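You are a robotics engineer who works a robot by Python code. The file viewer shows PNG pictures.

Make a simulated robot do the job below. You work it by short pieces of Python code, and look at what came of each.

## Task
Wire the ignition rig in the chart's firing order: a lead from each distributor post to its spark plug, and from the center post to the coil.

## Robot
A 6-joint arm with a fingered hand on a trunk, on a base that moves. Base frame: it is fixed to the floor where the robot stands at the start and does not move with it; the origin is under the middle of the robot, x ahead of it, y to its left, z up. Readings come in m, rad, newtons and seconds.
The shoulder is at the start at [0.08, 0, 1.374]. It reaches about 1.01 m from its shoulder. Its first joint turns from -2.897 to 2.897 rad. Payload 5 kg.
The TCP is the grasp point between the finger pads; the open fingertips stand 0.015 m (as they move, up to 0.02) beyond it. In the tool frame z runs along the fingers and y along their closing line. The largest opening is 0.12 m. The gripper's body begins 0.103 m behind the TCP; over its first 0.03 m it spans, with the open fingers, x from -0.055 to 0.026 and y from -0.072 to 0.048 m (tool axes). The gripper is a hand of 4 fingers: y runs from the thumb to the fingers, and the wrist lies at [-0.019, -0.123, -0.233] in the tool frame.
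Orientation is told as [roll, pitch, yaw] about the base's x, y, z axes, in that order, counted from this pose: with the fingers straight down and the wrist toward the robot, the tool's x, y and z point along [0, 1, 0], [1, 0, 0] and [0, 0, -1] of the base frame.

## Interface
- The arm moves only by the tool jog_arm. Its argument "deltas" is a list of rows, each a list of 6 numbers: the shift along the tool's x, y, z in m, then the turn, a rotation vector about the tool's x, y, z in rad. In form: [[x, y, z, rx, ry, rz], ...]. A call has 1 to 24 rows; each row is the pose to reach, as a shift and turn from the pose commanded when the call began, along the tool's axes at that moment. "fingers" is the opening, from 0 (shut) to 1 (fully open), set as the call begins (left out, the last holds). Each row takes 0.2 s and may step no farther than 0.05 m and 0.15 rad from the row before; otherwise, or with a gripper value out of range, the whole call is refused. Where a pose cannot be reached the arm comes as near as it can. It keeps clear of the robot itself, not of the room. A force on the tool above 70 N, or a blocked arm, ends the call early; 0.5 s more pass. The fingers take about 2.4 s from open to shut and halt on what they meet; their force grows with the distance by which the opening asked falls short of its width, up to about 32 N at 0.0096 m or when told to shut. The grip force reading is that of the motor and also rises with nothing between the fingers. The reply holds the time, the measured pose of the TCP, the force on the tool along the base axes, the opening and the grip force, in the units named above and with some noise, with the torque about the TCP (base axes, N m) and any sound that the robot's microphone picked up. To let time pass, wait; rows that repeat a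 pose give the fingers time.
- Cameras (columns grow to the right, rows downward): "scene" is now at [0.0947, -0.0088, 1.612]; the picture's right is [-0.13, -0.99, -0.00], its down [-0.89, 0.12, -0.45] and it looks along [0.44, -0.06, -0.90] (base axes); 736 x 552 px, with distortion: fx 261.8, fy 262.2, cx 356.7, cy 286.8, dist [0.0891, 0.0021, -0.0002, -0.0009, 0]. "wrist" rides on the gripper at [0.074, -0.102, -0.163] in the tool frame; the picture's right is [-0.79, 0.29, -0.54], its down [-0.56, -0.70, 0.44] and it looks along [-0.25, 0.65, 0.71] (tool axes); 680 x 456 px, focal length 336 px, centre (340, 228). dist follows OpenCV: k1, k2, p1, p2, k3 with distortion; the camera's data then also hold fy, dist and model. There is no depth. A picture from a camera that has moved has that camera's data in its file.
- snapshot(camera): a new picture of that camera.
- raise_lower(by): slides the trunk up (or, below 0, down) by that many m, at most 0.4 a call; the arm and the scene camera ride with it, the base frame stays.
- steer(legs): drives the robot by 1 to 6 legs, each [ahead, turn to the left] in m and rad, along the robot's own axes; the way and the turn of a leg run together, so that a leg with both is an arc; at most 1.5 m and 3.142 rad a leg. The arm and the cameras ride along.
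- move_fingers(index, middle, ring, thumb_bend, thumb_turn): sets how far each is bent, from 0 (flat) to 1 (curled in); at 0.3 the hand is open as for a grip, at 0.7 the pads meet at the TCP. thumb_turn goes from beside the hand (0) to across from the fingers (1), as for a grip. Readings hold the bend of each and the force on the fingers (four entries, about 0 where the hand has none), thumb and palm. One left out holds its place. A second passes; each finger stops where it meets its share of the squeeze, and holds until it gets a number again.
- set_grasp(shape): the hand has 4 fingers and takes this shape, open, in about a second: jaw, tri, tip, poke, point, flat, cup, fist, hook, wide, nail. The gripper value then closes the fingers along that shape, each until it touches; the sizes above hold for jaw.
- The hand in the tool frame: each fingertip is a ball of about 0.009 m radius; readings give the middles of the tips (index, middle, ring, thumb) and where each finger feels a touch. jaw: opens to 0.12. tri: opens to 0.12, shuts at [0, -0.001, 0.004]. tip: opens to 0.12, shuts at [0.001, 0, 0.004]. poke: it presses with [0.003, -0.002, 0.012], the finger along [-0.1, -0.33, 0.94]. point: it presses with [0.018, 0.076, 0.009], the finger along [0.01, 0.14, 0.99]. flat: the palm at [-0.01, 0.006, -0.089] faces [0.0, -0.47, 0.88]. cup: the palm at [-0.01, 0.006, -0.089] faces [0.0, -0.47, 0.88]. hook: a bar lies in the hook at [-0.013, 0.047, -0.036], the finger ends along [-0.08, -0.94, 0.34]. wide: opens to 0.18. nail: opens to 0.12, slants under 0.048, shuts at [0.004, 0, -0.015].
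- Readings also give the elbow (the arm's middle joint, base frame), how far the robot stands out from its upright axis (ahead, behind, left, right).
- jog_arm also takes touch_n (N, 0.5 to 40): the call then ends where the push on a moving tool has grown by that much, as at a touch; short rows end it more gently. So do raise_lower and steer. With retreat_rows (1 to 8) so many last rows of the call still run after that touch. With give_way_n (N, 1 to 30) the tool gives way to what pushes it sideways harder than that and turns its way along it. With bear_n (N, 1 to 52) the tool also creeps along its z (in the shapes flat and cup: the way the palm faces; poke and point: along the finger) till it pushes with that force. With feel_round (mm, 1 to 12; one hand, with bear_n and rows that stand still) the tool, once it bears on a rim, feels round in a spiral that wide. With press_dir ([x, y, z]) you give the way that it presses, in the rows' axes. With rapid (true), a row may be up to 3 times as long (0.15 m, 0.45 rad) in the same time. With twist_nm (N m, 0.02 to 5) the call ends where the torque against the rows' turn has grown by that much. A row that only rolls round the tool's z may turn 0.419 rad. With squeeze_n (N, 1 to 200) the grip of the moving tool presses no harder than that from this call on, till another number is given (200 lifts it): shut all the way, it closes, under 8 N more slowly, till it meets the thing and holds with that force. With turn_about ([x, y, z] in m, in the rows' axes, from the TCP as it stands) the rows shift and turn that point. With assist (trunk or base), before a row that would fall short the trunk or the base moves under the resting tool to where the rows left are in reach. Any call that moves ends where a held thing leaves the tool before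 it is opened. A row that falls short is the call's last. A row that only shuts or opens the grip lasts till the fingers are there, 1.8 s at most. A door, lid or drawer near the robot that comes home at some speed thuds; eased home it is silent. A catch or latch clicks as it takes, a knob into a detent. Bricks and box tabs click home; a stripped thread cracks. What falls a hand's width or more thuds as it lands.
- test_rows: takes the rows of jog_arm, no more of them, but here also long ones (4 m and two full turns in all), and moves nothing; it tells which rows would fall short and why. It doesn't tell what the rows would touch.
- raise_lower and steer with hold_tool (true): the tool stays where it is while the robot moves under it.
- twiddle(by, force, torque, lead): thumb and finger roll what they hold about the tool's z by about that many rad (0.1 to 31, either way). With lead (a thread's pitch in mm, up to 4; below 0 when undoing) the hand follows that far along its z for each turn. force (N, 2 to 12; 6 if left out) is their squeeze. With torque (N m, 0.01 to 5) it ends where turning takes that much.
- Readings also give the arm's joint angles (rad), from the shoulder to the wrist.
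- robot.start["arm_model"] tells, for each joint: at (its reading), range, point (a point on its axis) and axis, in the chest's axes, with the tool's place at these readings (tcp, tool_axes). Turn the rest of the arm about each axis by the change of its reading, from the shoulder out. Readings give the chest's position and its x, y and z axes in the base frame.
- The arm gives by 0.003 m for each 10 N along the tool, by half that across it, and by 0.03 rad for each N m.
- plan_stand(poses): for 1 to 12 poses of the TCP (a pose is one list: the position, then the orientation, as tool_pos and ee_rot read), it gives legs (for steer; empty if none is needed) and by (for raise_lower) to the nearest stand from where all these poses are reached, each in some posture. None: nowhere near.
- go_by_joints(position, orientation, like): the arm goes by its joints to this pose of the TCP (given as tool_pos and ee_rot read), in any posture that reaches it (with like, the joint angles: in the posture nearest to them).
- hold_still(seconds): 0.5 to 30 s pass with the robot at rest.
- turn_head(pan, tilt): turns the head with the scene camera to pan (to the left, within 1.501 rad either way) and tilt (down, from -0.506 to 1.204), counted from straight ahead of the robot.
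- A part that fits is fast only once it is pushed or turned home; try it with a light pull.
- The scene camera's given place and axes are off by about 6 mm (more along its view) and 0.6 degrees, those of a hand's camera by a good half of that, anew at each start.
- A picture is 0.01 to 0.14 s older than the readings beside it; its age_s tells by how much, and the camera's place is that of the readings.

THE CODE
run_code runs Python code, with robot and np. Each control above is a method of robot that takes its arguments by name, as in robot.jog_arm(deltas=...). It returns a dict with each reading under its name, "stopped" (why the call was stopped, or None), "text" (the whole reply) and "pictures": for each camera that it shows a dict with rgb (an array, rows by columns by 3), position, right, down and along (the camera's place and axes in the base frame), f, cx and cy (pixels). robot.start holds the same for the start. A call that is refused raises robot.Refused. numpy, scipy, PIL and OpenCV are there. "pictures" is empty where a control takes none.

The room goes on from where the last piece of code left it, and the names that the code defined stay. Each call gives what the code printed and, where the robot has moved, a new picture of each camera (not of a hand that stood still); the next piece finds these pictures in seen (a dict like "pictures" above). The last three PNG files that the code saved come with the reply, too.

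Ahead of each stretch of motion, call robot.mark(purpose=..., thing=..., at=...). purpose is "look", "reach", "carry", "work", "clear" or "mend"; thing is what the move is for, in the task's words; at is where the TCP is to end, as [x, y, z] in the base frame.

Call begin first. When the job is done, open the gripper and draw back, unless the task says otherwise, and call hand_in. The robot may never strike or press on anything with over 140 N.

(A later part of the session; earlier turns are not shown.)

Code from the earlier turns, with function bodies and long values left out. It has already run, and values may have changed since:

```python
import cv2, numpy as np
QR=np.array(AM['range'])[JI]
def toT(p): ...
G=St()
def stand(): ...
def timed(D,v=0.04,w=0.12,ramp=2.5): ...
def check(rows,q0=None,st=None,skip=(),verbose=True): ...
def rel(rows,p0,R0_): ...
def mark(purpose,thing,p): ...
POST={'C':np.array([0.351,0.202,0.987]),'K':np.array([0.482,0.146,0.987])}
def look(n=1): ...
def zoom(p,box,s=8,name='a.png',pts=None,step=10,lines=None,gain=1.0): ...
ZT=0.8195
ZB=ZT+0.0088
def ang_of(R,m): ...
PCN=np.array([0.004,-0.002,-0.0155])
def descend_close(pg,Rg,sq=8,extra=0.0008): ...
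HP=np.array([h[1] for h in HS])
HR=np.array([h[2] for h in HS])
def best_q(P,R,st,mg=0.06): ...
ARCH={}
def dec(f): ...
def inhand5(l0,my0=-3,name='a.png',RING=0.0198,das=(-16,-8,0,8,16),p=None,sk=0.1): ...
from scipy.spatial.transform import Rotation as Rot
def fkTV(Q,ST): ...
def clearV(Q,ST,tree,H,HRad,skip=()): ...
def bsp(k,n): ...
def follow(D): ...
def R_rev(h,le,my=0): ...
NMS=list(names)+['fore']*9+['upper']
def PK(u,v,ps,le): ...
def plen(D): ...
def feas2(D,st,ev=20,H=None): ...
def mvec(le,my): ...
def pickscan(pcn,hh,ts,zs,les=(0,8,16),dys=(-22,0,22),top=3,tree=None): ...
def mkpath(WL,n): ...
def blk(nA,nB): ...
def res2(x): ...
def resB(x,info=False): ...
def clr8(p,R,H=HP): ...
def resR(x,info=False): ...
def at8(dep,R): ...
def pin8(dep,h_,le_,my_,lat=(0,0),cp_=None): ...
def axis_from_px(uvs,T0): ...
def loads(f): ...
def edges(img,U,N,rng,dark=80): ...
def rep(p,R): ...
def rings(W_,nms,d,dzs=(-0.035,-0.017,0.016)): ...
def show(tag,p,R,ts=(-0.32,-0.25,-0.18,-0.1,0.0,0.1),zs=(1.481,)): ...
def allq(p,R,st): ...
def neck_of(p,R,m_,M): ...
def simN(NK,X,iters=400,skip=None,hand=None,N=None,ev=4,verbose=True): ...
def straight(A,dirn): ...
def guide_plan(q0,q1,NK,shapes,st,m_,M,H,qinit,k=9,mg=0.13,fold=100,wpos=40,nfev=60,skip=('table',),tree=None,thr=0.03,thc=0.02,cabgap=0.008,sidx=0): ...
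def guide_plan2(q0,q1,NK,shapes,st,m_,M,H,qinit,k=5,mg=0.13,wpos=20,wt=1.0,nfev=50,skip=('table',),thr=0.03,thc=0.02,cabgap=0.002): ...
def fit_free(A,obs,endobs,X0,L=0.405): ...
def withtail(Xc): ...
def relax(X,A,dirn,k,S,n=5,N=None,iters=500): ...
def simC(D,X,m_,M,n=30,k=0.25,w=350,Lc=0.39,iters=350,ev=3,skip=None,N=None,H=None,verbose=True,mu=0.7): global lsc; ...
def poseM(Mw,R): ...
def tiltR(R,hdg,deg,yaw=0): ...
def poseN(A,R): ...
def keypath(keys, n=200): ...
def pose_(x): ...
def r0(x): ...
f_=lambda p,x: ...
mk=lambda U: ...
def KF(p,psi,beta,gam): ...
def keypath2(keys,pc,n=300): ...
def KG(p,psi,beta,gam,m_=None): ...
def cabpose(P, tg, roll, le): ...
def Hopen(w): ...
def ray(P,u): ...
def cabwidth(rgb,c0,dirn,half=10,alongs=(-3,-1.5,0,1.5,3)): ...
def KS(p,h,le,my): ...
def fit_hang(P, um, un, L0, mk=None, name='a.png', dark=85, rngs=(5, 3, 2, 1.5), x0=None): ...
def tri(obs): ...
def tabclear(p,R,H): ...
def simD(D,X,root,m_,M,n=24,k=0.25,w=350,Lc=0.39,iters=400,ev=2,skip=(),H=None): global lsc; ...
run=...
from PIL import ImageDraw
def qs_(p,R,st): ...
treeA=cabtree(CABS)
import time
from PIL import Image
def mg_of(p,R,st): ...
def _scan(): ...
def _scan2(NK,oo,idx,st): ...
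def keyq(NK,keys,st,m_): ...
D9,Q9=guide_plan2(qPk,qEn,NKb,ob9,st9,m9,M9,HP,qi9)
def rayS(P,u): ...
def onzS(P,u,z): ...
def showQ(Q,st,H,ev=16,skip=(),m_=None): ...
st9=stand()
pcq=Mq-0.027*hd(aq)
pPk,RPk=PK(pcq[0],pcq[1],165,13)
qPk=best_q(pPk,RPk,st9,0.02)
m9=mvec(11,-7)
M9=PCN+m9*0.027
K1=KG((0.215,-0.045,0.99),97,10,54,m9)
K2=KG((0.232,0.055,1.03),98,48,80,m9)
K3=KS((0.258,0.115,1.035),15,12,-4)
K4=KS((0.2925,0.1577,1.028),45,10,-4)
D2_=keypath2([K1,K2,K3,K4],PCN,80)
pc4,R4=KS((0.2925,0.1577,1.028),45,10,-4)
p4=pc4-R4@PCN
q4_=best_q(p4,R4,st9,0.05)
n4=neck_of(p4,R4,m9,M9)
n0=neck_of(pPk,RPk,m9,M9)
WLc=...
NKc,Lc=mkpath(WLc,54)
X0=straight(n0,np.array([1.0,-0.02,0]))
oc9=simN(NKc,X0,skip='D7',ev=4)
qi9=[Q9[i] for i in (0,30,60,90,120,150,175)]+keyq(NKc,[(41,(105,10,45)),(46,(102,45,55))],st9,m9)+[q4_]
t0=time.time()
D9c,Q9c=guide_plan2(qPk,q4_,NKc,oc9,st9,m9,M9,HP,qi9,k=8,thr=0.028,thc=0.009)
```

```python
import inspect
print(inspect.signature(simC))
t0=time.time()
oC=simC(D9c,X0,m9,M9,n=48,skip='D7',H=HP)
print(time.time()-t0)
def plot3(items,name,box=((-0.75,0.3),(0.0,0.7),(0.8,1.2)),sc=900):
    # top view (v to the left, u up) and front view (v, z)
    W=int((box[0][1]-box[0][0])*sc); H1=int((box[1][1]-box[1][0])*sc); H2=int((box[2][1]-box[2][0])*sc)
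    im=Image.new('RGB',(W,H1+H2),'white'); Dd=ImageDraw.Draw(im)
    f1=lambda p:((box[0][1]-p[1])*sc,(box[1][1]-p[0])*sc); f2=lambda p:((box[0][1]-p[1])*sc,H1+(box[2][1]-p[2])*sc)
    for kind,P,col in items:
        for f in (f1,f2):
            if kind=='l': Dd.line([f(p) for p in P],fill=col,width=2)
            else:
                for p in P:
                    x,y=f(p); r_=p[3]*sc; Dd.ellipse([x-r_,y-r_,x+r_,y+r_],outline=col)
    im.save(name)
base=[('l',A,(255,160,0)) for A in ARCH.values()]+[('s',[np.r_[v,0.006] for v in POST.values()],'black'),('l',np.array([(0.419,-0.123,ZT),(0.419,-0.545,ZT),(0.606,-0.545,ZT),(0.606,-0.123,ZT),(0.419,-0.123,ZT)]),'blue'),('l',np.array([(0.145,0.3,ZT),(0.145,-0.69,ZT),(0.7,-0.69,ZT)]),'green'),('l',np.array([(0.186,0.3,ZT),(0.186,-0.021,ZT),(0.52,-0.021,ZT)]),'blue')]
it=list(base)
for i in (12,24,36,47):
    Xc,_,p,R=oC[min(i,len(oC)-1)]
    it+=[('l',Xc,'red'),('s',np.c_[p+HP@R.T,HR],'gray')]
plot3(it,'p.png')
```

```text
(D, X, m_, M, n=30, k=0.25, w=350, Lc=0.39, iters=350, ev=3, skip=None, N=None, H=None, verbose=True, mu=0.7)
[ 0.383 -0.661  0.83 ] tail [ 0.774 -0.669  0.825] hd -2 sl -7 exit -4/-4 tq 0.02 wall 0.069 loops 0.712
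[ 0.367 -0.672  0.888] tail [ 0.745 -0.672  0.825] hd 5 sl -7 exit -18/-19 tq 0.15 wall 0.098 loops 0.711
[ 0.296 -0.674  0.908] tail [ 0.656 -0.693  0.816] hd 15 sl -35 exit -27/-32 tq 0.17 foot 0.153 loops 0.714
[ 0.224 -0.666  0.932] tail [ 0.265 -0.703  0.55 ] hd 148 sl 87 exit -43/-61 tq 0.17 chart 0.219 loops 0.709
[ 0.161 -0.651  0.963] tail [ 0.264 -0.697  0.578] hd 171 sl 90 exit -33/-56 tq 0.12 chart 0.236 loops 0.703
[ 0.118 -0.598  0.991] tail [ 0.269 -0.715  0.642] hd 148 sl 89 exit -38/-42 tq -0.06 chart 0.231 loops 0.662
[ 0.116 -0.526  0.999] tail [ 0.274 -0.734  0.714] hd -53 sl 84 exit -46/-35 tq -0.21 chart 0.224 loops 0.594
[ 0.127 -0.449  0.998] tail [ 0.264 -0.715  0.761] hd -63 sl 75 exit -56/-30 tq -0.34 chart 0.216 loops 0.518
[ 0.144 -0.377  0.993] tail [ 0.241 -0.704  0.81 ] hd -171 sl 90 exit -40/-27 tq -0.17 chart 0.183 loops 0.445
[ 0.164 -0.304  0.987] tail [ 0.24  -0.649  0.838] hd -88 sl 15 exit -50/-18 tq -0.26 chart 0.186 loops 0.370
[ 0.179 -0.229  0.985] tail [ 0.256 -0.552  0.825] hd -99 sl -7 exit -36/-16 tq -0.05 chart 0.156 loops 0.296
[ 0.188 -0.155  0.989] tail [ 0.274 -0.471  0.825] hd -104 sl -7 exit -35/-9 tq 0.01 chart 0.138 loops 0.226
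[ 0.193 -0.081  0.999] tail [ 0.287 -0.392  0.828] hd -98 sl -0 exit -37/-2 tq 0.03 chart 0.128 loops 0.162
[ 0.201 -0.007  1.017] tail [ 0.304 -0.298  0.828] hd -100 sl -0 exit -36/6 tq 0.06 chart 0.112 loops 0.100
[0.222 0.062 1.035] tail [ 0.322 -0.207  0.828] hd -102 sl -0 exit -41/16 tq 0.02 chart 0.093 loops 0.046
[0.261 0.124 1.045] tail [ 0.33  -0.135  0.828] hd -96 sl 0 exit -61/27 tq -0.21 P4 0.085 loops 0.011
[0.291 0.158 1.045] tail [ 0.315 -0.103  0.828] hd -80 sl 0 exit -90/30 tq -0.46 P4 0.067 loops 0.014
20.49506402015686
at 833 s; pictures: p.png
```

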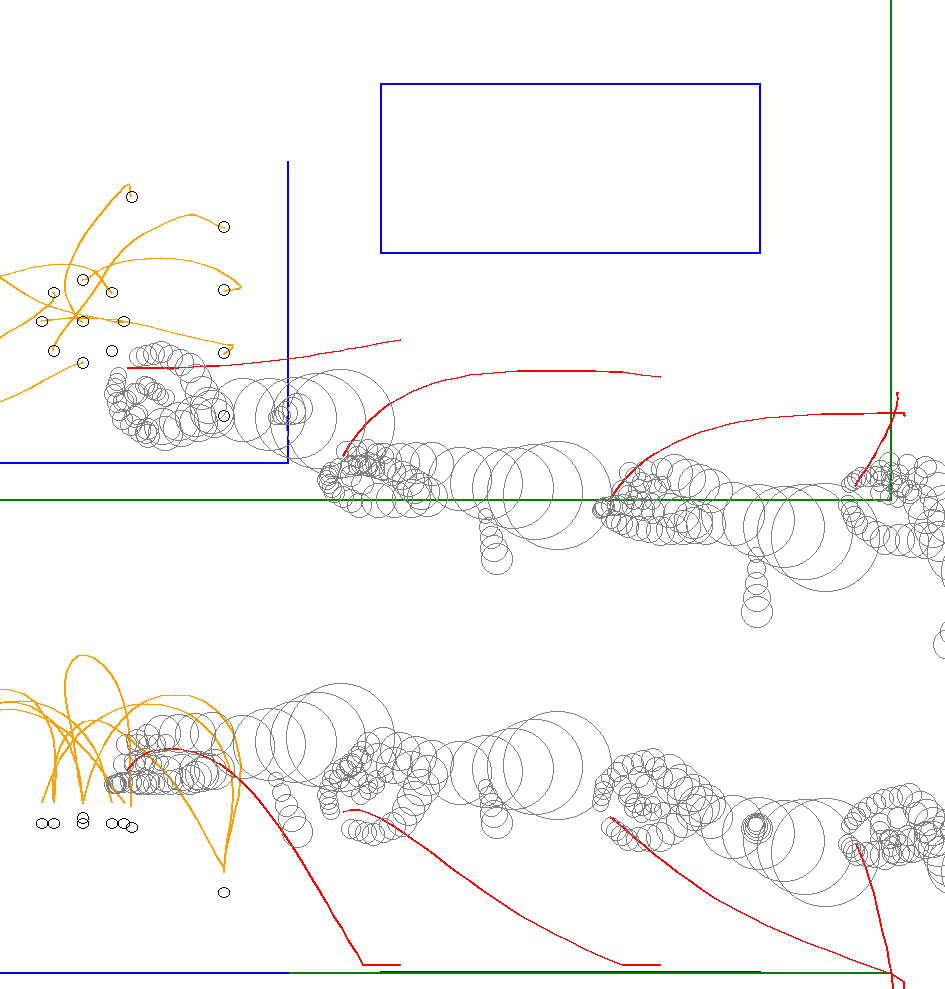

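```python
WLd=[n0,(0.345,-0.640,0.872),(0.265,-0.618,0.92),(0.18,-0.595,0.965),(0.125,-0.55,0.995),(0.12,-0.46,1.005),(0.148,-0.35,0.995),(0.18,-0.21,0.988),(0.195,-0.07,1.0),(0.21,0.04,1.03),(0.25,0.113,1.047),n4]
NKd,Ld=mkpath(WLd,54); print(Ld)
od9=simN(NKd,X0,skip='D7',ev=4)
qi9=[Q9c[i] for i in range(0,200,20)]+[q4_]
D9d,Q9d=guide_plan2(qPk,q4_,NKd,od9,st9,m9,M9,HP,qi9,k=8,thr=0.028,thc=0.009,wpos=20) if False else guide_plan2(qPk,q4_,NKd,od9,st9,m9,M9,HP,qi9,k=8,thr=0.028,thc=0.009)
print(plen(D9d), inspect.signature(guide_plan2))
```

```text
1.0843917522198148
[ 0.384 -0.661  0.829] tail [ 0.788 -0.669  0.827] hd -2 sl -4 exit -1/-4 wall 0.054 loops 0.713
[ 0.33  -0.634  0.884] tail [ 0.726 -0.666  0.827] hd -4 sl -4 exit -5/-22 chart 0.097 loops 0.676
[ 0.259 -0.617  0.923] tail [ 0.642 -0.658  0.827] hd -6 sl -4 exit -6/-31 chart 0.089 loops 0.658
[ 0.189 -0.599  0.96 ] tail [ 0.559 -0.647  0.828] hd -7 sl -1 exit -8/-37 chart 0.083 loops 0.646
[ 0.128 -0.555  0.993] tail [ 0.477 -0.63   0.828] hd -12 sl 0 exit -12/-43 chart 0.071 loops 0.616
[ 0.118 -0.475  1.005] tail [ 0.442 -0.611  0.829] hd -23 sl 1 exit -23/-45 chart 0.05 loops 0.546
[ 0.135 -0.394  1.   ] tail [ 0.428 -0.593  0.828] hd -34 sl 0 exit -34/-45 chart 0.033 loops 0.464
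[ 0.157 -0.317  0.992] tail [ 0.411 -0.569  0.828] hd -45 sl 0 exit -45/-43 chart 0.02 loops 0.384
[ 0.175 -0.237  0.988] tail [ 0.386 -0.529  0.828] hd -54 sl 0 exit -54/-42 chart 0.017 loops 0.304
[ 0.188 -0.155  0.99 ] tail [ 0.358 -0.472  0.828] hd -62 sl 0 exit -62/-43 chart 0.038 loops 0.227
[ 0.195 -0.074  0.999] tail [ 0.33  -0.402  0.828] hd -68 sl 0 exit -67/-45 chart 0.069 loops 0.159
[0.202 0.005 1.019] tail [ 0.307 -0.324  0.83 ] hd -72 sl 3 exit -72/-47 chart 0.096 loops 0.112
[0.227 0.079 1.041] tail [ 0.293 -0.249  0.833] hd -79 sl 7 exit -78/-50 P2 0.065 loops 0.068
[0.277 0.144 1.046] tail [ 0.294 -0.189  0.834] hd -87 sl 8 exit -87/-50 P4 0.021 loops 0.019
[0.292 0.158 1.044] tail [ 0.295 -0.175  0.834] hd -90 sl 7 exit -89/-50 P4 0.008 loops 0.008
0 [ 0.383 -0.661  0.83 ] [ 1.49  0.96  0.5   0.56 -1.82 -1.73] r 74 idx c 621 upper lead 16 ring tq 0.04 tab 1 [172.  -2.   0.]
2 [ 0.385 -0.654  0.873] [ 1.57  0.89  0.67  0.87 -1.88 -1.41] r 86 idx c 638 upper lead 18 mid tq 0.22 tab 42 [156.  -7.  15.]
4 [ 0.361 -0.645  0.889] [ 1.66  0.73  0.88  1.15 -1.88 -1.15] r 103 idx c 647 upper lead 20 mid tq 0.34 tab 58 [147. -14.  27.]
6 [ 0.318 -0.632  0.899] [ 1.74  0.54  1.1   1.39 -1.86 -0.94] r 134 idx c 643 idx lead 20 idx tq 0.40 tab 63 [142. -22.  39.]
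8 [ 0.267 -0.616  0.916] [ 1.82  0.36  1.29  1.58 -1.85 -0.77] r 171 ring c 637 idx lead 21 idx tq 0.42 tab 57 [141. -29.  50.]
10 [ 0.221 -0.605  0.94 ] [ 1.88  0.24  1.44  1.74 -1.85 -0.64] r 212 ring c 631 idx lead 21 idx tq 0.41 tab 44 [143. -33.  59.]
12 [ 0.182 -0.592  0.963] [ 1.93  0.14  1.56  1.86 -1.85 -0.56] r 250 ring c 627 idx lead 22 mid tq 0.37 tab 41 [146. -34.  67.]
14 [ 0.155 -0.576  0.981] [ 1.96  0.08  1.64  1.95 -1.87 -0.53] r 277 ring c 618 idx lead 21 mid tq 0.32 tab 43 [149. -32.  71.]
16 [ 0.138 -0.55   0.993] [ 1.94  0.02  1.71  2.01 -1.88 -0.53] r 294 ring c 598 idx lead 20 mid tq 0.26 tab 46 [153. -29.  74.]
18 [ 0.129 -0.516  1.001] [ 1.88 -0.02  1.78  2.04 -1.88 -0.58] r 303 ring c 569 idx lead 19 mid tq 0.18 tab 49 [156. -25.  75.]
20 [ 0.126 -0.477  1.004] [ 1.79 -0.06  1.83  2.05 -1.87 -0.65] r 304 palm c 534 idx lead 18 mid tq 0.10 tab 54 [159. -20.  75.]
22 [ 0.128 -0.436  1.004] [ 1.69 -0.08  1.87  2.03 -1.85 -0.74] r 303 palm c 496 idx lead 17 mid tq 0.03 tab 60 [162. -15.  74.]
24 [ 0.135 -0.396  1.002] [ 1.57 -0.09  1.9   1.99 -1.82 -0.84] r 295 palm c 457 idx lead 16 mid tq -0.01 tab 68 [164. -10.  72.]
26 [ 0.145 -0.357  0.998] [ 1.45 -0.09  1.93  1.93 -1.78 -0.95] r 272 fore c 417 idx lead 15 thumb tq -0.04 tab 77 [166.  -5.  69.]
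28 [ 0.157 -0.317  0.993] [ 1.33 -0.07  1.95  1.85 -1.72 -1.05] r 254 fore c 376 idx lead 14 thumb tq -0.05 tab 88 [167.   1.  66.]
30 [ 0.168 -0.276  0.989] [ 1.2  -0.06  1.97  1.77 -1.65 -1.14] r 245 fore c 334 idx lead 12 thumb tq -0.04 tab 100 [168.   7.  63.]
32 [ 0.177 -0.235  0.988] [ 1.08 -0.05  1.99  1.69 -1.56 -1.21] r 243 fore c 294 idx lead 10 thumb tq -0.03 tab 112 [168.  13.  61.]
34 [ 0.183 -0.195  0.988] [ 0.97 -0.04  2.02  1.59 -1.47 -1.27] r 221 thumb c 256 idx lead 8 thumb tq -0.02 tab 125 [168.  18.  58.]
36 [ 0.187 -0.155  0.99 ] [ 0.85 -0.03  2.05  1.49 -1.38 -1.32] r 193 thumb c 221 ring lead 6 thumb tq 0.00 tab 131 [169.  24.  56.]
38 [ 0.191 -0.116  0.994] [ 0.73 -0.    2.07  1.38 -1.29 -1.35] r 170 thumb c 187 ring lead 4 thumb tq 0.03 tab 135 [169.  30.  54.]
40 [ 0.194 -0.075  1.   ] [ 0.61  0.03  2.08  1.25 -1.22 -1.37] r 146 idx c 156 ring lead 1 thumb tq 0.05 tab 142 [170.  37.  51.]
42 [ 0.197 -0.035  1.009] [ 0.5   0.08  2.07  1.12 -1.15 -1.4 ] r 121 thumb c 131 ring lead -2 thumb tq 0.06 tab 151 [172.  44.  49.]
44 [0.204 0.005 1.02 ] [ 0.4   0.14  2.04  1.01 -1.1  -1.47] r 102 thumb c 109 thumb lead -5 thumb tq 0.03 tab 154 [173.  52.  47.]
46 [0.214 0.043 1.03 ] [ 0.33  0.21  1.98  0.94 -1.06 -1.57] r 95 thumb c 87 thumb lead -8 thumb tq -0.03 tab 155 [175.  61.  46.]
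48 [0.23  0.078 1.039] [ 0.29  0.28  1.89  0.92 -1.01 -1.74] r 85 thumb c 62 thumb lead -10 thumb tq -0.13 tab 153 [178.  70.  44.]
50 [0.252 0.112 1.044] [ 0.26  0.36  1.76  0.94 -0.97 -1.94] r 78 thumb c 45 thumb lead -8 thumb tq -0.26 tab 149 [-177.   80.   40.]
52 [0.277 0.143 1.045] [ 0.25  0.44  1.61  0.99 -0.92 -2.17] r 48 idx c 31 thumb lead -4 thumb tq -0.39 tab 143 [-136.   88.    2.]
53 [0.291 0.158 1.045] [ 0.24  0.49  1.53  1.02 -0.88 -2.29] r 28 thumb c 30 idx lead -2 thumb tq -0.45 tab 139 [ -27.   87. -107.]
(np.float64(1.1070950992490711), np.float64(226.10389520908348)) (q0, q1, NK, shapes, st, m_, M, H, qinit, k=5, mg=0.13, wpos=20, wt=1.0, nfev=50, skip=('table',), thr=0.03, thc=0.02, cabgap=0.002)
at 833 s; pictures: none, as the robot has not moved
```

```python
oD=simC(D9d,X0,m9,M9,n=54,skip='D7',H=HP)
print('min v',min(o[0][:,1].min() for o in oD),'min z',min(o[0][:,2].min() for o in oD))
it=list(base)
for i in range(0,54,4):
    Xc,_,p,R=oD[i]; it+=[('l',Xc,'red')]
for X in od9[::4]: it+=[('l',X,(0,160,160))]
plot3(it,'p.png')
```

```text
[ 0.383 -0.661  0.83 ] tail [ 0.774 -0.669  0.825] hd -2 sl -7 exit -4/-4 tq 0.02 wall 0.069 loops 0.712
[ 0.38  -0.651  0.88 ] tail [ 0.761 -0.67   0.825] hd 0 sl -7 exit -16/-16 tq 0.13 wall 0.082 loops 0.692
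[ 0.328 -0.635  0.897] tail [ 0.701 -0.674  0.825] hd 3 sl -7 exit -23/-24 tq 0.14 chart 0.119 loops 0.675
[ 0.267 -0.616  0.916] tail [ 0.632 -0.674  0.825] hd -1 sl -7 exit -26/-30 tq 0.13 chart 0.113 loops 0.658
[ 0.212 -0.602  0.944] tail [ 0.565 -0.669  0.825] hd -4 sl -7 exit -25/-36 tq 0.12 chart 0.107 loops 0.647
[ 0.163 -0.582  0.975] tail [ 0.505 -0.661  0.825] hd -8 sl -7 exit -24/-37 tq 0.10 chart 0.1 loops 0.635
[ 0.134 -0.538  0.997] tail [ 0.46  -0.648  0.825] hd -16 sl -7 exit -23/-35 tq 0.06 chart 0.086 loops 0.600
[ 0.126 -0.472  1.004] tail [ 0.431 -0.63   0.825] hd -29 sl -7 exit -23/-32 tq 0.02 chart 0.067 loops 0.539
[ 0.132 -0.408  1.003] tail [ 0.411 -0.608  0.825] hd -42 sl -7 exit -24/-27 tq -0.01 chart 0.051 loops 0.477
[ 0.147 -0.35   0.997] tail [ 0.397 -0.585  0.825] hd -53 sl -7 exit -25/-23 tq -0.02 chart 0.04 loops 0.418
[ 0.166 -0.285  0.99 ] tail [ 0.384 -0.551  0.825] hd -65 sl -7 exit -26/-18 tq -0.01 chart 0.033 loops 0.352
[ 0.178 -0.225  0.988] tail [ 0.372 -0.507  0.825] hd -73 sl -7 exit -28/-13 tq 0.00 chart 0.032 loops 0.292
[ 0.187 -0.162  0.99 ] tail [ 0.363 -0.449  0.825] hd -80 sl -7 exit -29/-8 tq 0.03 chart 0.046 loops 0.231
[ 0.192 -0.098  0.997] tail [ 0.355 -0.383  0.825] hd -86 sl -7 exit -29/-2 tq 0.07 chart 0.057 loops 0.173
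[ 0.198 -0.033  1.009] tail [ 0.353 -0.311  0.828] hd -88 sl -1 exit -30/5 tq 0.10 chart 0.061 loops 0.117
[0.208 0.025 1.025] tail [ 0.354 -0.239  0.828] hd -91 sl -0 exit -33/11 tq 0.10 chart 0.061 loops 0.070
[0.232 0.082 1.039] tail [ 0.356 -0.17   0.828] hd -91 sl -0 exit -41/20 tq 0.02 chart 0.06 loops 0.026
[0.266 0.13  1.045] tail [ 0.351 -0.123  0.828] hd -86 sl 0 exit -62/28 tq -0.21 chart 0.062 loops 0.003
[0.291 0.158 1.045] tail [ 0.352 -0.104  0.828] hd -88 sl 0 exit -76/28 tq -0.34 chart 0.061 loops -0.000
min v -0.6762939249442458 min z 0.8229455966768771
at 833 s; pictures: p.png
```

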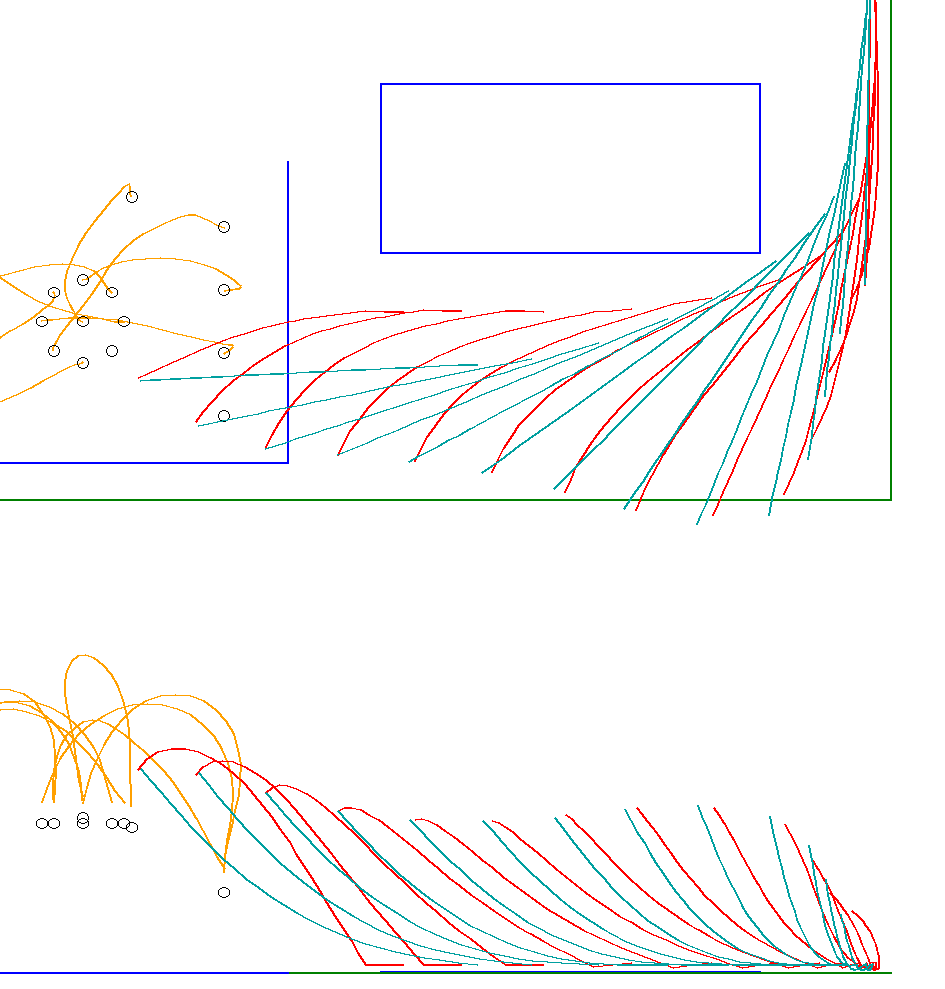

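```python
from scipy.optimize import least_squares
def guide_plan3(q0,q1,NK,shapes,st,m_,M,H,qinit,wside,k=8,mg=0.12,wpos=20,wt=1.0,nfev=40,thr=0.028,thc=0.009,ev=3):
    n=len(NK); B=bsp(k+2,n); nk=M-m_*0.0435
    nn=np.array([-m_[2],0,m_[0]]); nn/=np.linalg.norm(nn)
    E=np.array([(X[2]-X[0])/np.linalg.norm(X[2]-X[0]) for X in shapes[:n]])
    Eh=E[:,:2]/np.linalg.norm(E[:,:2],axis=1)[:,None]; Sd=np.c_[-Eh[:,1],Eh[:,0],np.zeros(n)]
    L=np.array(qinit); s=np.r_[0,np.cumsum(np.linalg.norm(np.diff(L,axis=0),axis=1))]; s/=s[-1]
    Qi=np.array([np.interp(np.linspace(0,1,n),s,L[:,j]) for j in range(6)]).T
    x0=np.linalg.lstsq(B[:,1:-1],Qi-np.outer(B[:,0],q0)-np.outer(B[:,-1],q1),rcond=None)[0].ravel()
    mkq=lambda x,B=B: B@np.r_[[q0],x.reshape(-1,6),[q1]]
    ST=np.tile(st,(n,1))
    def res(x,info=False):
        Q=mkq(x); p,R,dr,dc=clearV(Q,ST,treeA,H,HR,('table',)); A=p+R@nk
        Hw=p[:,None]+np.einsum('nij,kj->nki',R,H)
        tq=((R@nn)*E).sum(1); side=(-(R@m_)*Sd).sum(1); tab=(Hw[...,2]-HR-ZT).min(1)
        if info: return Q,A,dr,dc,tq,side,R,tab
        o=[(A-NK).ravel()*wpos*0.3,np.sqrt((np.maximum(thr-dr,0)**2).sum(1)+1e-10)*60,np.sqrt((np.maximum(thc-dc,0)**2).sum(1)+1e-10)*45]
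        o+=[np.maximum(tq,0)*wt*0.3,side*wside,np.maximum(0.035-tab,0)*60]
        o.append((np.maximum(QR[:,0]+mg-Q,0)+np.maximum(Q-QR[:,1]+mg,0)).ravel()*15)
        o+=[np.maximum(0.45-Q[:,2],0)*10,np.maximum(Q[:,4]+0.55,0)*10]
        w=Rot.from_matrix(R[1:]@R[:-1].transpose(0,2,1)).as_rotvec()
        v=np.c_[np.diff(p,axis=0),w/3.2,np.diff(Q,axis=0)*0.08]
        o+=[v.ravel()*5,np.diff(v,axis=0).ravel()*18]
        return np.concatenate(o)
    s=least_squares(res,x0,max_nfev=nfev,x_scale=0.2,ftol=1e-3)
    Q,A,dr,dc,tq,side,R,tab=res(s.x,True)
    for i in list(range(0,n-1,ev))+[n-1]:
        print(i,A[i].round(3),Q[i].round(2),'r %.0f %s c %.0f %s tq %.2f side %.2f tab %.0f'%(dr[i].min()*1e3,NMS[dr[i].argmin()],dc[i].min()*1e3,NMS[dc[i].argmin()],tq[i],side[i],tab[i]*1e3),np.degrees(ang_of(R[i],m_)).round(0))
    Qd=mkq(s.x,bsp(k+2,200)); pp,RR,_=fkTV(Qd,st)
    return list(zip(pp,RR)),Qd
WLe=[n0,(0.345,-0.640,0.872),(0.265,-0.618,0.92),(0.18,-0.595,0.965),(0.122,-0.55,0.995),(0.112,-0.46,1.005),(0.128,-0.35,1.0),(0.145,-0.21,0.99),(0.152,-0.08,0.998),(0.178,0.03,1.025),(0.24,0.108,1.045),n4]
NKe,Le=mkpath(WLe,54); print(Le)
oe9=simN(NKe,X0,skip='D7',ev=6)
ws=np.interp(np.arange(54),[0,20,30,53],[0.0,0.05,0.3,0.3])
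D9e,Q9e=guide_plan3(qPk,q4_,NKe,oe9,st9,m9,M9,HP,[Q9d[i] for i in range(0,200,20)]+[q4_],ws)
print(plen(D9e))
```

```text
1.0994138328664458
[ 0.384 -0.661  0.829] tail [ 0.788 -0.669  0.827] hd -2 sl -4 exit -1/-4 wall 0.054 loops 0.713
[ 0.294 -0.624  0.905] tail [ 0.683 -0.662  0.827] hd -5 sl -4 exit -6/-27 chart 0.092 loops 0.666
[ 0.186 -0.598  0.962] tail [ 0.556 -0.647  0.828] hd -8 sl -0 exit -8/-37 chart 0.083 loops 0.646
[ 0.111 -0.515  1.002] tail [ 0.449 -0.619  0.829] hd -17 sl 1 exit -17/-45 chart 0.061 loops 0.585
[ 0.122 -0.389  1.003] tail [ 0.414 -0.586  0.829] hd -34 sl 1 exit -34/-45 chart 0.035 loops 0.464
[ 0.14  -0.267  0.993] tail [ 0.376 -0.536  0.828] hd -49 sl 0 exit -49/-43 chart 0.026 loops 0.347
[ 0.148 -0.143  0.991] tail [ 0.328 -0.453  0.828] hd -60 sl 0 exit -60/-43 chart 0.066 loops 0.241
[ 0.161 -0.02   1.011] tail [ 0.286 -0.345  0.829] hd -69 sl 2 exit -69/-46 chart 0.114 loops 0.158
[0.218 0.085 1.041] tail [ 0.27  -0.246  0.833] hd -81 sl 7 exit -81/-50 P2 0.061 loops 0.078
[0.292 0.158 1.044] tail [ 0.277 -0.175  0.834] hd -93 sl 7 exit -92/-50 P4 0.014 loops 0.013
0 [ 0.383 -0.661  0.83 ] [ 1.49  0.96  0.5   0.56 -1.82 -1.73] r 74 idx c 621 upper tq 0.04 side -0.12 tab 1 [172.  -2.   0.]
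3 [ 0.378 -0.651  0.89 ] [ 1.62  0.83  0.77  1.02 -1.89 -1.29] r 95 idx c 644 upper tq 0.29 side -0.40 tab 58 [152.  -9.  21.]
6 [ 0.318 -0.632  0.902] [ 1.74  0.54  1.1   1.4  -1.87 -0.98] r 137 idx c 643 idx tq 0.43 side -0.49 tab 64 [143. -20.  40.]
9 [ 0.24  -0.609  0.928] [ 1.86  0.28  1.38  1.69 -1.84 -0.78] r 196 ring c 632 idx tq 0.46 side -0.47 tab 46 [142. -26.  57.]
12 [ 0.179 -0.591  0.964] [ 1.94  0.13  1.56  1.9  -1.85 -0.7 ] r 258 ring c 625 idx tq 0.42 side -0.41 tab 35 [145. -26.  69.]
15 [ 0.141 -0.562  0.99 ] [ 1.95  0.04  1.67  2.05 -1.88 -0.72] r 299 ring c 608 idx tq 0.35 side -0.32 tab 35 [149. -20.  76.]
18 [ 0.126 -0.513  1.004] [ 1.86 -0.03  1.75  2.13 -1.89 -0.85] r 316 ring c 568 idx tq 0.23 side -0.17 tab 35 [153. -10.  80.]
21 [ 0.122 -0.452  1.008] [ 1.71 -0.08  1.8   2.17 -1.89 -1.07] r 315 palm c 514 idx tq 0.09 side 0.04 tab 36 [157.   2.  82.]
24 [ 0.125 -0.391  1.006] [ 1.53 -0.1   1.84  2.13 -1.88 -1.33] r 282 fore c 457 idx tq -0.02 side 0.21 tab 44 [159.  15.  83.]
27 [ 0.133 -0.331  1.   ] [ 1.36 -0.1   1.88  2.04 -1.84 -1.61] r 251 fore c 401 idx tq -0.10 side 0.32 tab 59 [160.  30.  81.]
30 [ 0.142 -0.268  0.994] [ 1.18 -0.09  1.93  1.91 -1.76 -1.86] r 239 fore c 342 idx tq -0.17 side 0.35 tab 61 [161.  44.  80.]
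33 [ 0.147 -0.203  0.992] [ 0.99 -0.1   1.99  1.78 -1.62 -2.05] r 227 thumb c 286 idx tq -0.22 side 0.32 tab 61 [160.  56.  79.]
36 [ 0.148 -0.14   0.993] [ 0.8  -0.1   2.05  1.63 -1.44 -2.18] r 184 thumb c 235 thumb tq -0.25 side 0.25 tab 68 [158.  66.  78.]
39 [ 0.153 -0.081  0.999] [ 0.62 -0.07  2.07  1.46 -1.27 -2.22] r 157 thumb c 188 thumb tq -0.27 side 0.19 tab 80 [158.  74.  75.]
42 [ 0.163 -0.022  1.012] [ 0.46  0.01  2.06  1.29 -1.14 -2.2 ] r 121 thumb c 145 thumb tq -0.30 side 0.13 tab 98 [159.  80.  72.]
45 [0.183 0.036 1.027] [ 0.34  0.12  1.99  1.14 -1.04 -2.17] r 101 thumb c 105 thumb tq -0.34 side 0.07 tab 116 [157.  85.  73.]
48 [0.217 0.086 1.039] [ 0.28  0.25  1.86  1.05 -0.98 -2.17] r 89 thumb c 65 thumb tq -0.39 side 0.02 tab 130 [149.  88.  79.]
51 [0.262 0.129 1.044] [ 0.25  0.39  1.67  1.02 -0.93 -2.23] r 68 idx c 37 thumb tq -0.44 side -0.02 tab 138 [ -25.   89. -108.]
53 [0.291 0.158 1.045] [ 0.24  0.49  1.53  1.02 -0.88 -2.29] r 28 thumb c 30 idx tq -0.48 side -0.05 tab 139 [ -27.   87. -107.]
(np.float64(1.1253425243576864), np.float64(212.82498131685063))
at 833 s; pictures: none, as the robot has not moved
```

```python
oE=simC(D9e,X0,m9,M9,n=54,skip='D7',H=HP)
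print('min v',min(o[0][:,1].min() for o in oE),'min z',min(o[0][:,2].min() for o in oE))
it=list(base)
for i in list(range(0,54,4))+[len(oE)-1]:
    Xc,_,p,R=oE[i]; it+=[('l',Xc,'red')]
it+=[('s',np.c_[p+HP@R.T,HR],'gray')]
Xc,_,p,R=oE[38]; it+=[('s',np.c_[p+HP@R.T,HR],'gray'),('l',Xc,'purple')]
for X in oe9[::4]: it+=[('l',X,(0,160,160))]
plot3(it,'p.png')
```

```text
[ 0.383 -0.661  0.83 ] tail [ 0.774 -0.669  0.825] hd -2 sl -7 exit -4/-4 tq 0.02 wall 0.069 loops 0.712
[ 0.382 -0.652  0.887] tail [ 0.761 -0.67   0.825] hd 0 sl -7 exit -16/-17 tq 0.15 wall 0.081 loops 0.692
[ 0.328 -0.635  0.901] tail [ 0.7   -0.674  0.825] hd 3 sl -7 exit -23/-23 tq 0.15 chart 0.12 loops 0.674
[ 0.266 -0.616  0.917] tail [ 0.63  -0.674  0.825] hd -1 sl -7 exit -26/-29 tq 0.15 chart 0.113 loops 0.657
[ 0.215 -0.603  0.942] tail [ 0.57  -0.67   0.825] hd -4 sl -7 exit -26/-32 tq 0.14 chart 0.109 loops 0.647
[ 0.163 -0.583  0.975] tail [ 0.506 -0.662  0.825] hd -7 sl -7 exit -25/-33 tq 0.12 chart 0.103 loops 0.636
[ 0.13  -0.535  0.999] tail [ 0.457 -0.649  0.825] hd -16 sl -7 exit -25/-28 tq 0.08 chart 0.088 loops 0.598
[ 0.123 -0.474  1.007] tail [ 0.428 -0.631  0.825] hd -28 sl -7 exit -25/-22 tq 0.03 chart 0.071 loops 0.542
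[ 0.124 -0.408  1.007] tail [ 0.403 -0.606  0.826] hd -41 sl -5 exit -27/-14 tq -0.01 chart 0.056 loops 0.480
[ 0.131 -0.344  1.001] tail [ 0.382 -0.575  0.828] hd -53 sl -2 exit -29/-5 tq -0.04 chart 0.045 loops 0.419
[ 0.141 -0.278  0.994] tail [ 0.362 -0.535  0.828] hd -62 sl -0 exit -33/4 tq -0.08 chart 0.043 loops 0.356
[ 0.146 -0.214  0.992] tail [ 0.343 -0.485  0.828] hd -68 sl -0 exit -37/12 tq -0.10 chart 0.057 loops 0.299
[ 0.148 -0.152  0.993] tail [ 0.325 -0.429  0.828] hd -71 sl -0 exit -42/18 tq -0.13 chart 0.077 loops 0.248
[ 0.152 -0.089  0.998] tail [ 0.306 -0.367  0.828] hd -73 sl -0 exit -48/23 tq -0.16 chart 0.096 loops 0.200
[ 0.162 -0.025  1.011] tail [ 0.29  -0.301  0.828] hd -76 sl -0 exit -55/27 tq -0.20 chart 0.115 loops 0.156
[0.183 0.036 1.028] tail [ 0.277 -0.236  0.828] hd -78 sl 0 exit -65/28 tq -0.28 chart 0.129 loops 0.117
[0.217 0.085 1.039] tail [ 0.271 -0.185  0.828] hd -82 sl 0 exit -76/28 tq -0.38 P4 0.132 loops 0.082
[0.264 0.131 1.045] tail [ 0.269 -0.137  0.828] hd -85 sl 0 exit -92/29 tq -0.50 P4 0.097 loops 0.047
[0.291 0.158 1.045] tail [ 0.268 -0.107  0.828] hd -87 sl 0 exit -101/29 tq -0.56 D6 0.072 loops 0.035
min v -0.6766939712248451 min z 0.8229385913469677
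at 833 s; pictures: p.png
```

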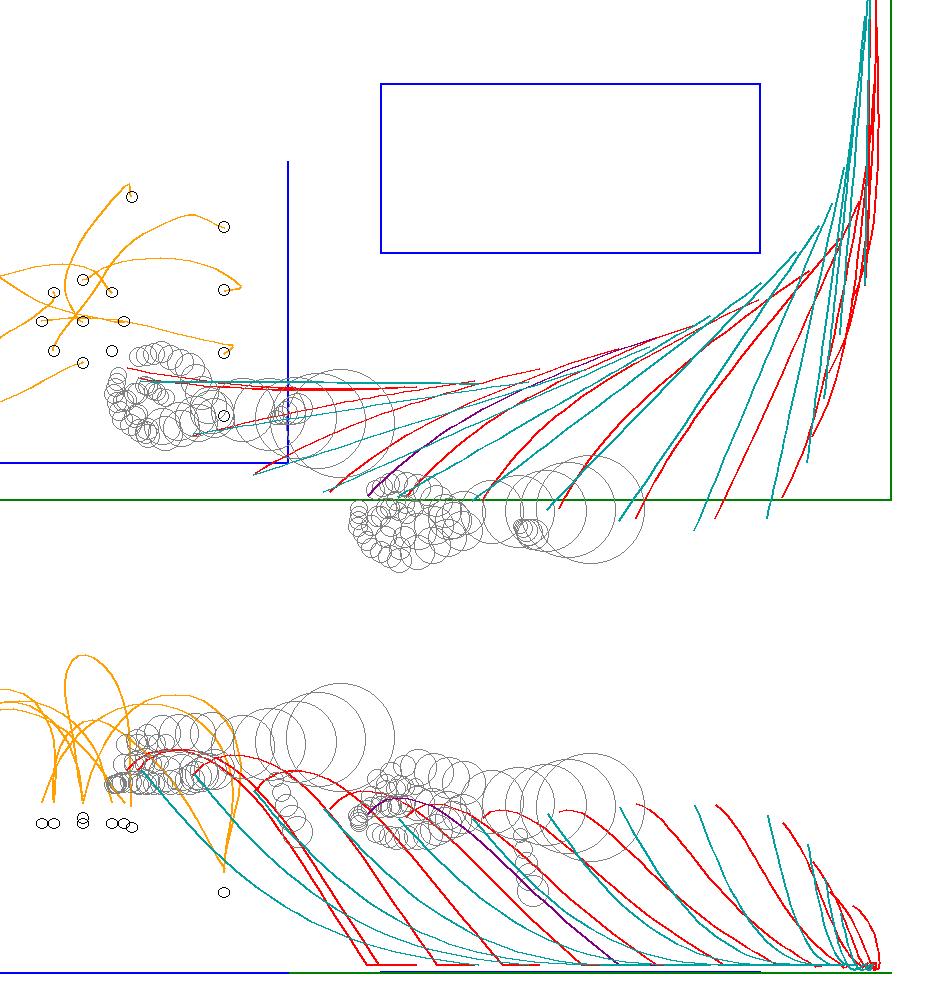

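```python
idx=np.linspace(0,199,24).astype(int)
print(robot.test_rows(deltas=rel([D9e[i] for i in idx],G.p,G.R))['text'][:900])
showQ(Q9e,st9,HP,ev=20)
```

```text
every row is in reach
fingertips at the last pose, as now bent (base frame): [[0.226, 0.233, 1.033], [0.231, 0.184, 1.053], [0.233, 0.176, 1.076], [0.267, 0.203, 1.031]]
0 [ 0.367 -0.659  0.83 ] [ 1.49  0.96  0.5   0.56 -1.82 -1.73] r 1 idx c 621 upper elb [ 0.12 -0.62  1.11] wr [ 0.41 -0.79  1.04]
20 [ 0.321 -0.628  0.905] [ 1.71  0.61  1.02  1.32 -1.88 -1.04] r 63 thumb c 645 idx elb [ 0.   -0.62  1.  ] wr [ 0.25 -0.85  0.98]
40 [ 0.192 -0.591  0.956] [ 1.91  0.19  1.49  1.82 -1.85 -0.72] r 89 flange c 628 idx elb [-0.12 -0.53  0.92] wr [ 0.08 -0.81  0.92]
60 [ 0.12  -0.541  1.001] [ 1.93  0.01  1.7   2.08 -1.88 -0.75] r 102 flange c 598 idx elb [-0.16 -0.47  0.91] wr [ 0.03 -0.76  0.91]
80 [ 0.107 -0.44   1.007] [ 1.69 -0.09  1.81  2.17 -1.89 -1.09] r 62 fore c 508 idx elb [-0.18 -0.44  0.9 ] wr [ 0.07 -0.67  0.92]
100 [ 0.119 -0.333  0.993] [ 1.38 -0.1   1.88  2.05 -1.85 -1.57] r 59 fore c 408 idx elb [-0.19 -0.43  0.9 ] wr [ 0.12 -0.58  0.94]
120 [ 0.136 -0.222  0.979] [ 1.06 -0.09  1.97  1.82 -1.68 -1.99] r 76 cam c 305 idx elb [-0.19 -0.44  0.9 ] wr [ 0.15 -0.47  0.97]
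140 [ 0.144 -0.113  0.98 ] [ 0.72 -0.09  2.06  1.56 -1.37 -2.21] r 80 cam c 214 thumb elb [-0.18 -0.44  0.9 ] wr [ 0.13 -0.36  1.  ]
160 [ 0.164 -0.009  0.998] [ 0.43  0.03  2.05  1.25 -1.11 -2.19] r 103 cam c 137 thumb elb [-0.14 -0.41  0.91] wr [ 0.13 -0.25  1.04]
180 [0.216 0.085 1.023] [ 0.28  0.25  1.86  1.05 -0.98 -2.17] r 90 thumb c 66 thumb elb [-0.08 -0.35  0.93] wr [ 0.17 -0.16  1.07]
199 [0.292 0.158 1.028] [ 0.24  0.49  1.53  1.02 -0.88 -2.29] r 28 thumb c 30 idx elb [-0.02 -0.29  0.97] wr [ 0.23 -0.08  1.08]
at 833 s; pictures: scene, wrist
```

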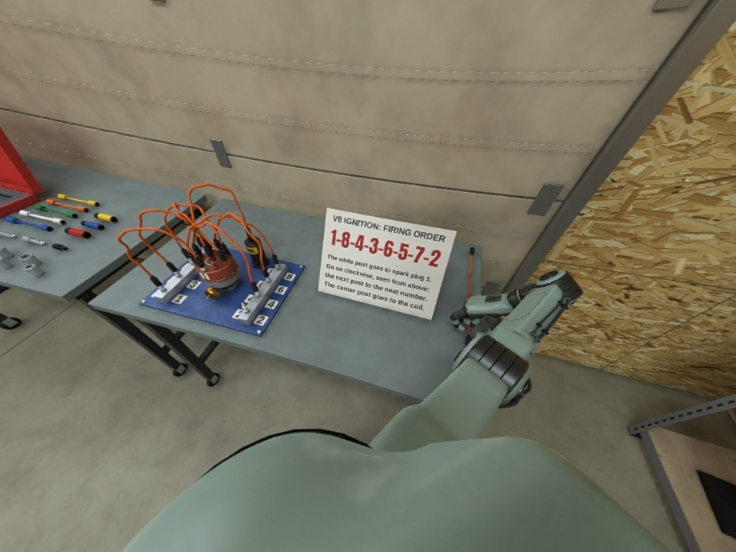

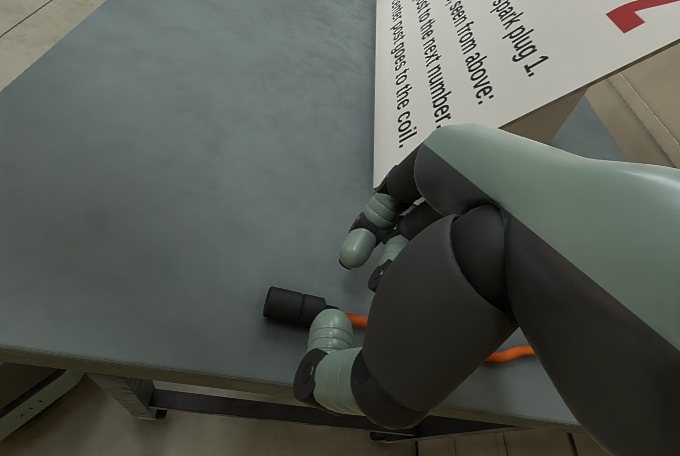

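```python
mark('reach','last lead (near boot)',pPk)
ok=descend_close(pPk,RPk,sq=7)
print(ok,np.round(stand(),4),G.q.round(2))
look(2)
G.ih[2]=0.027
inhand5(13,-8,name='z.png')
```

```text
t 836.4 p [ 0.3677 -0.6571  0.8144] F [-0.3 -0.5  1. ] w 0.0319 grip 0.1 stop stopped in row 13: the force on the tool changed by as much as was asked; the commanded pose now lies on the row's line, as far along as the tool got {'touch': [[-0.0019, 0.0187, -0.0073], None, None, None]}
tips over table [0.0092 0.0119] [1.2, 0.0, 0.0, 0.0, 0.0, 0.0]
t 838.1 p [ 0.3671 -0.6574  0.8142] F [0.7 1.1 1. ] w 0.0118 grip 6.3 stop None {'touch': [[0.0024, 0.0087, -0.0128], None, None, [0.0047, -0.0095, -0.0157]]}
ff [7.0, 0.0, 0.0, 0.0, 5.6, 0.0] tips over table [0.0101 0.012 ]
True [-0.2337 -0.5002  0.9504  1.3088] [ 1.49  0.96  0.52  0.56 -1.84 -1.72]
in hand: lean 14.9 m_y -11.2 s 0.0271 off -0.0017 y -0.0001 r 0.0089 ring 0.0198 n 24 10 M [ 0.03   -0.0089 -0.0106] [(-22.7, [15.0, -11.0]), (-22.7, [15.0, -11.0]), (-22.6, [15.0, -11.0]), (-22.6, [15.0, -11.0]), (-22.6, [15.0, -11.0]), (-22.6, [15.0, -11.0])]
at 838 s; pictures: scene, wrist, z.png
```

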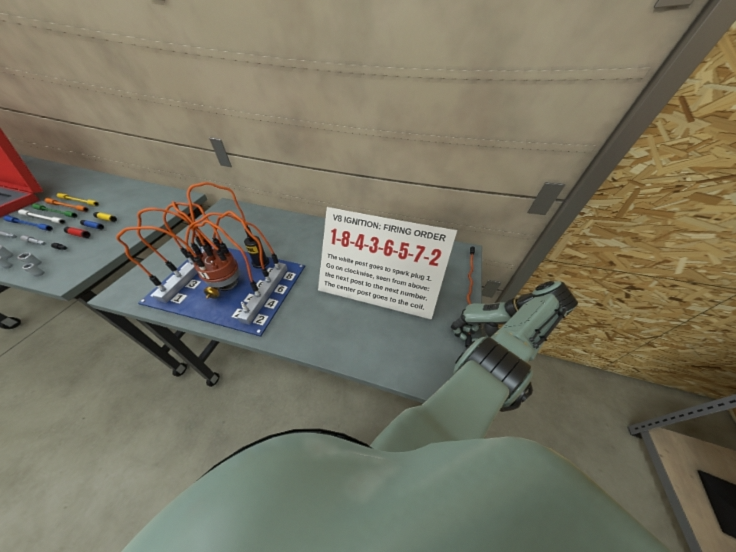

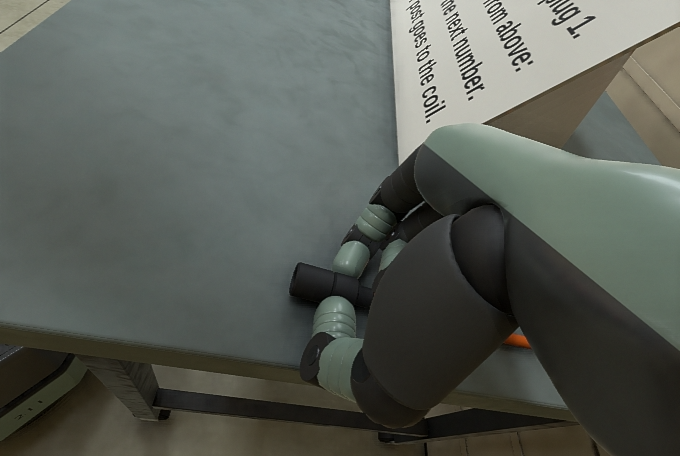

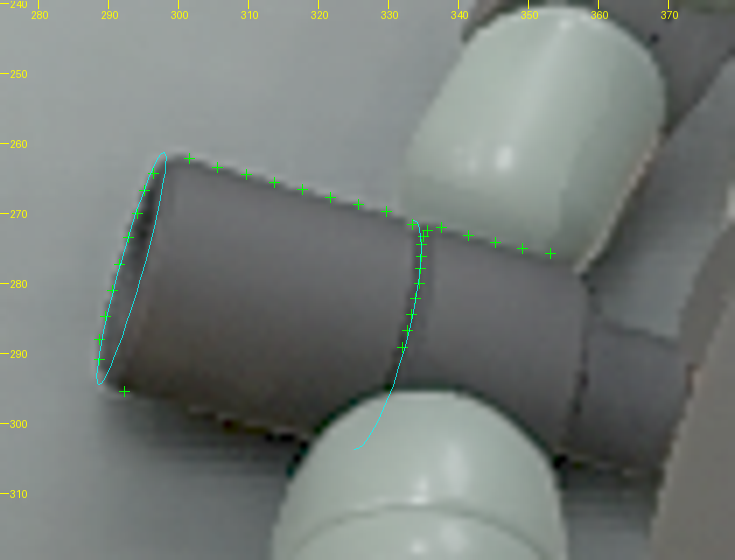

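```python
Da=D9e[:84]; Db=D9e[83:]
print(plen(Da),plen(Db))
mark('carry','lead to distributor post 8 of the order (front right)',p4)
r=run([(G.p-[0,0,0.002],G.R)]*3,fingers=0.0,squeeze_n=30)
print(r['finger forces'])
rowsB=timed(follow(Da),v=0.036,w=0.115,ramp=3); print(len(rowsB))
cc=check(rowsB,st=stand(),skip=('table',),verbose=True)
if cc and min(r['finger forces'][0],r['finger forces'][4])>8:
    r=run(rowsB)
    print(G.q.round(2),np.round(stand(),4),r['finger forces'])
    inhand5(10,-6,name='z.png')
```

```text
(np.float64(0.4867479969240071), np.float64(123.43309181151068)) (np.float64(0.6385945274336796), np.float64(89.39188950533995))
t 839.3 p [ 0.3651 -0.6576  0.8124] F [-0.6  0.6  4.1] w 0.0117 grip 29.7 stop None {'touch': [[0.0032, 0.0074, -0.0156], None, None, [0.0035, -0.0102, -0.0168]]}
[26.3, 0.1, 0.0, 0.0, 24.5, 0.1]
23
rows 23 clear (0.076, 'idx', 'chart', 0) joint margin 0.11 max step 0.11 end q [ 1.65 -0.09  1.83  2.17 -1.88 -1.15]
t 844.4 p [ 0.1159 -0.4067  1.0032] F [-0.7  0.9 -0.2] w 0.0102 grip 14.0 stop None {'touch': [[0.0059, 0.0064, -0.0147], None, None, [0.0046, -0.0103, -0.0172]]}
[ 1.64 -0.1   1.83  2.16 -1.88 -1.17] [-0.2338 -0.5     0.9504  1.3087] [12.2, 0.1, 0.0, 0.1, 12.2, 0.1]
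in hand: lean 14.9 m_y -11.2 s 0.0271 off -0.0017 y -0.0001 r 0.0089 ring 0.0198 n 24 10 M [ 0.03   -0.0089 -0.0106] [(-22.6, [15.0, -11.0]), (-22.5, [15.0, -11.0]), (-22.5, [15.0, -11.0]), (-22.4, [15.0, -11.0]), (-22.4, [15.0, -11.0]), (-22.4, [15.0, -11.0])]
at 845 s; pictures: scene, wrist, z.png
```

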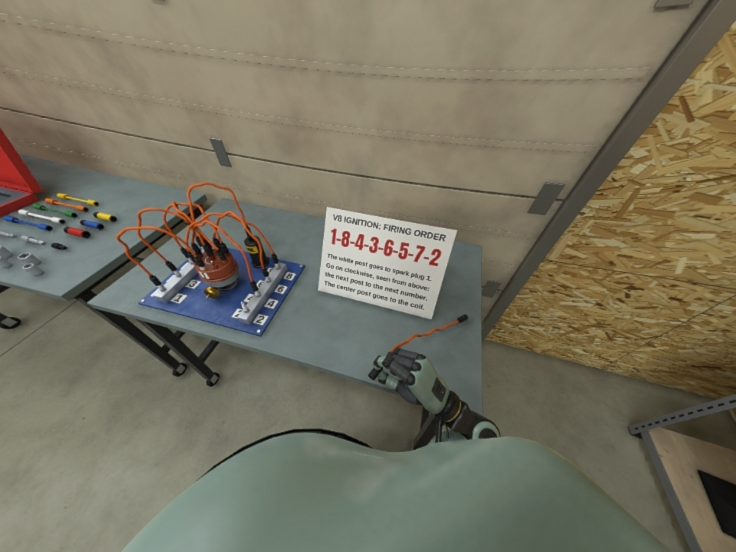

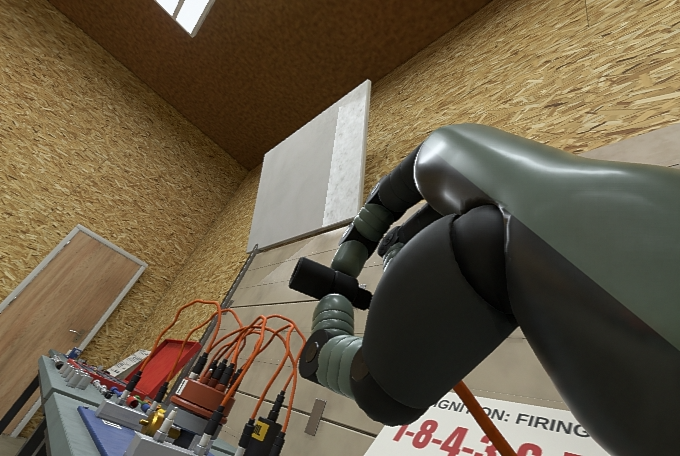

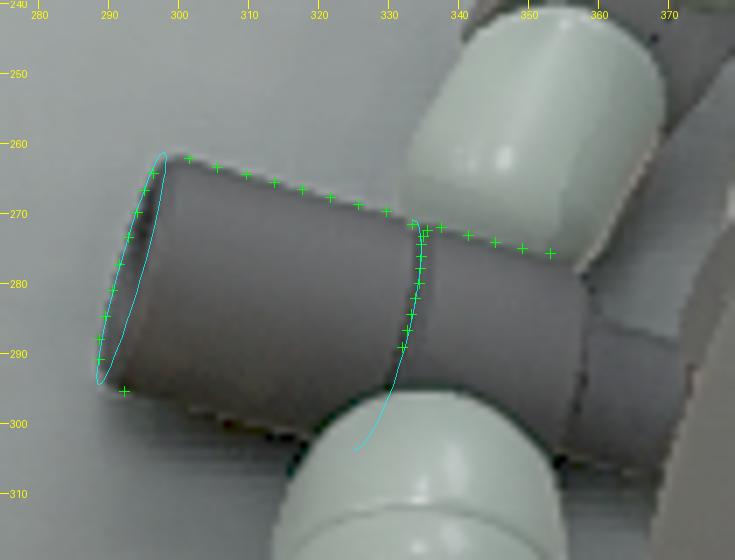

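```python
look(2)
inhand5(10,-4,name='z.png')
print(G.tips.round(4), G.r['t'])
S=toT(seen['scene'])
for u in ((466,317),(459,321)):
    print(onzS(S,np.array(u)+[-2,3],ZB).round(3))
zoom(S,(360,280,500,400),7,'z2.png',gain=1.3)
```

```text
in hand: lean 12.3 m_y -2.4 s 0.0275 off -0.0002 y 0.0001 r 0.0088 ring 0.0197 n 26 9 M [ 0.0312 -0.0046 -0.0107] [(-21.1, [12.0, -2.0]), (-21.1, [12.0, -2.0]), (-21.1, [12.0, -2.0]), (-21.1, [12.0, -2.0]), (-21.1, [12.0, -2.0]), (-21.1, [12.0, -2.0])]
[[ 0.0052  0.013  -0.0157]
 [-0.0105 -0.0022 -0.0708]
 [-0.0329 -0.0039 -0.0793]
 [ 0.0047 -0.0181 -0.017 ]] 844.4
[ 0.449 -0.644  0.828]
[ 0.426 -0.623  0.828]
at 847 s; pictures: z.png, z2.png
```

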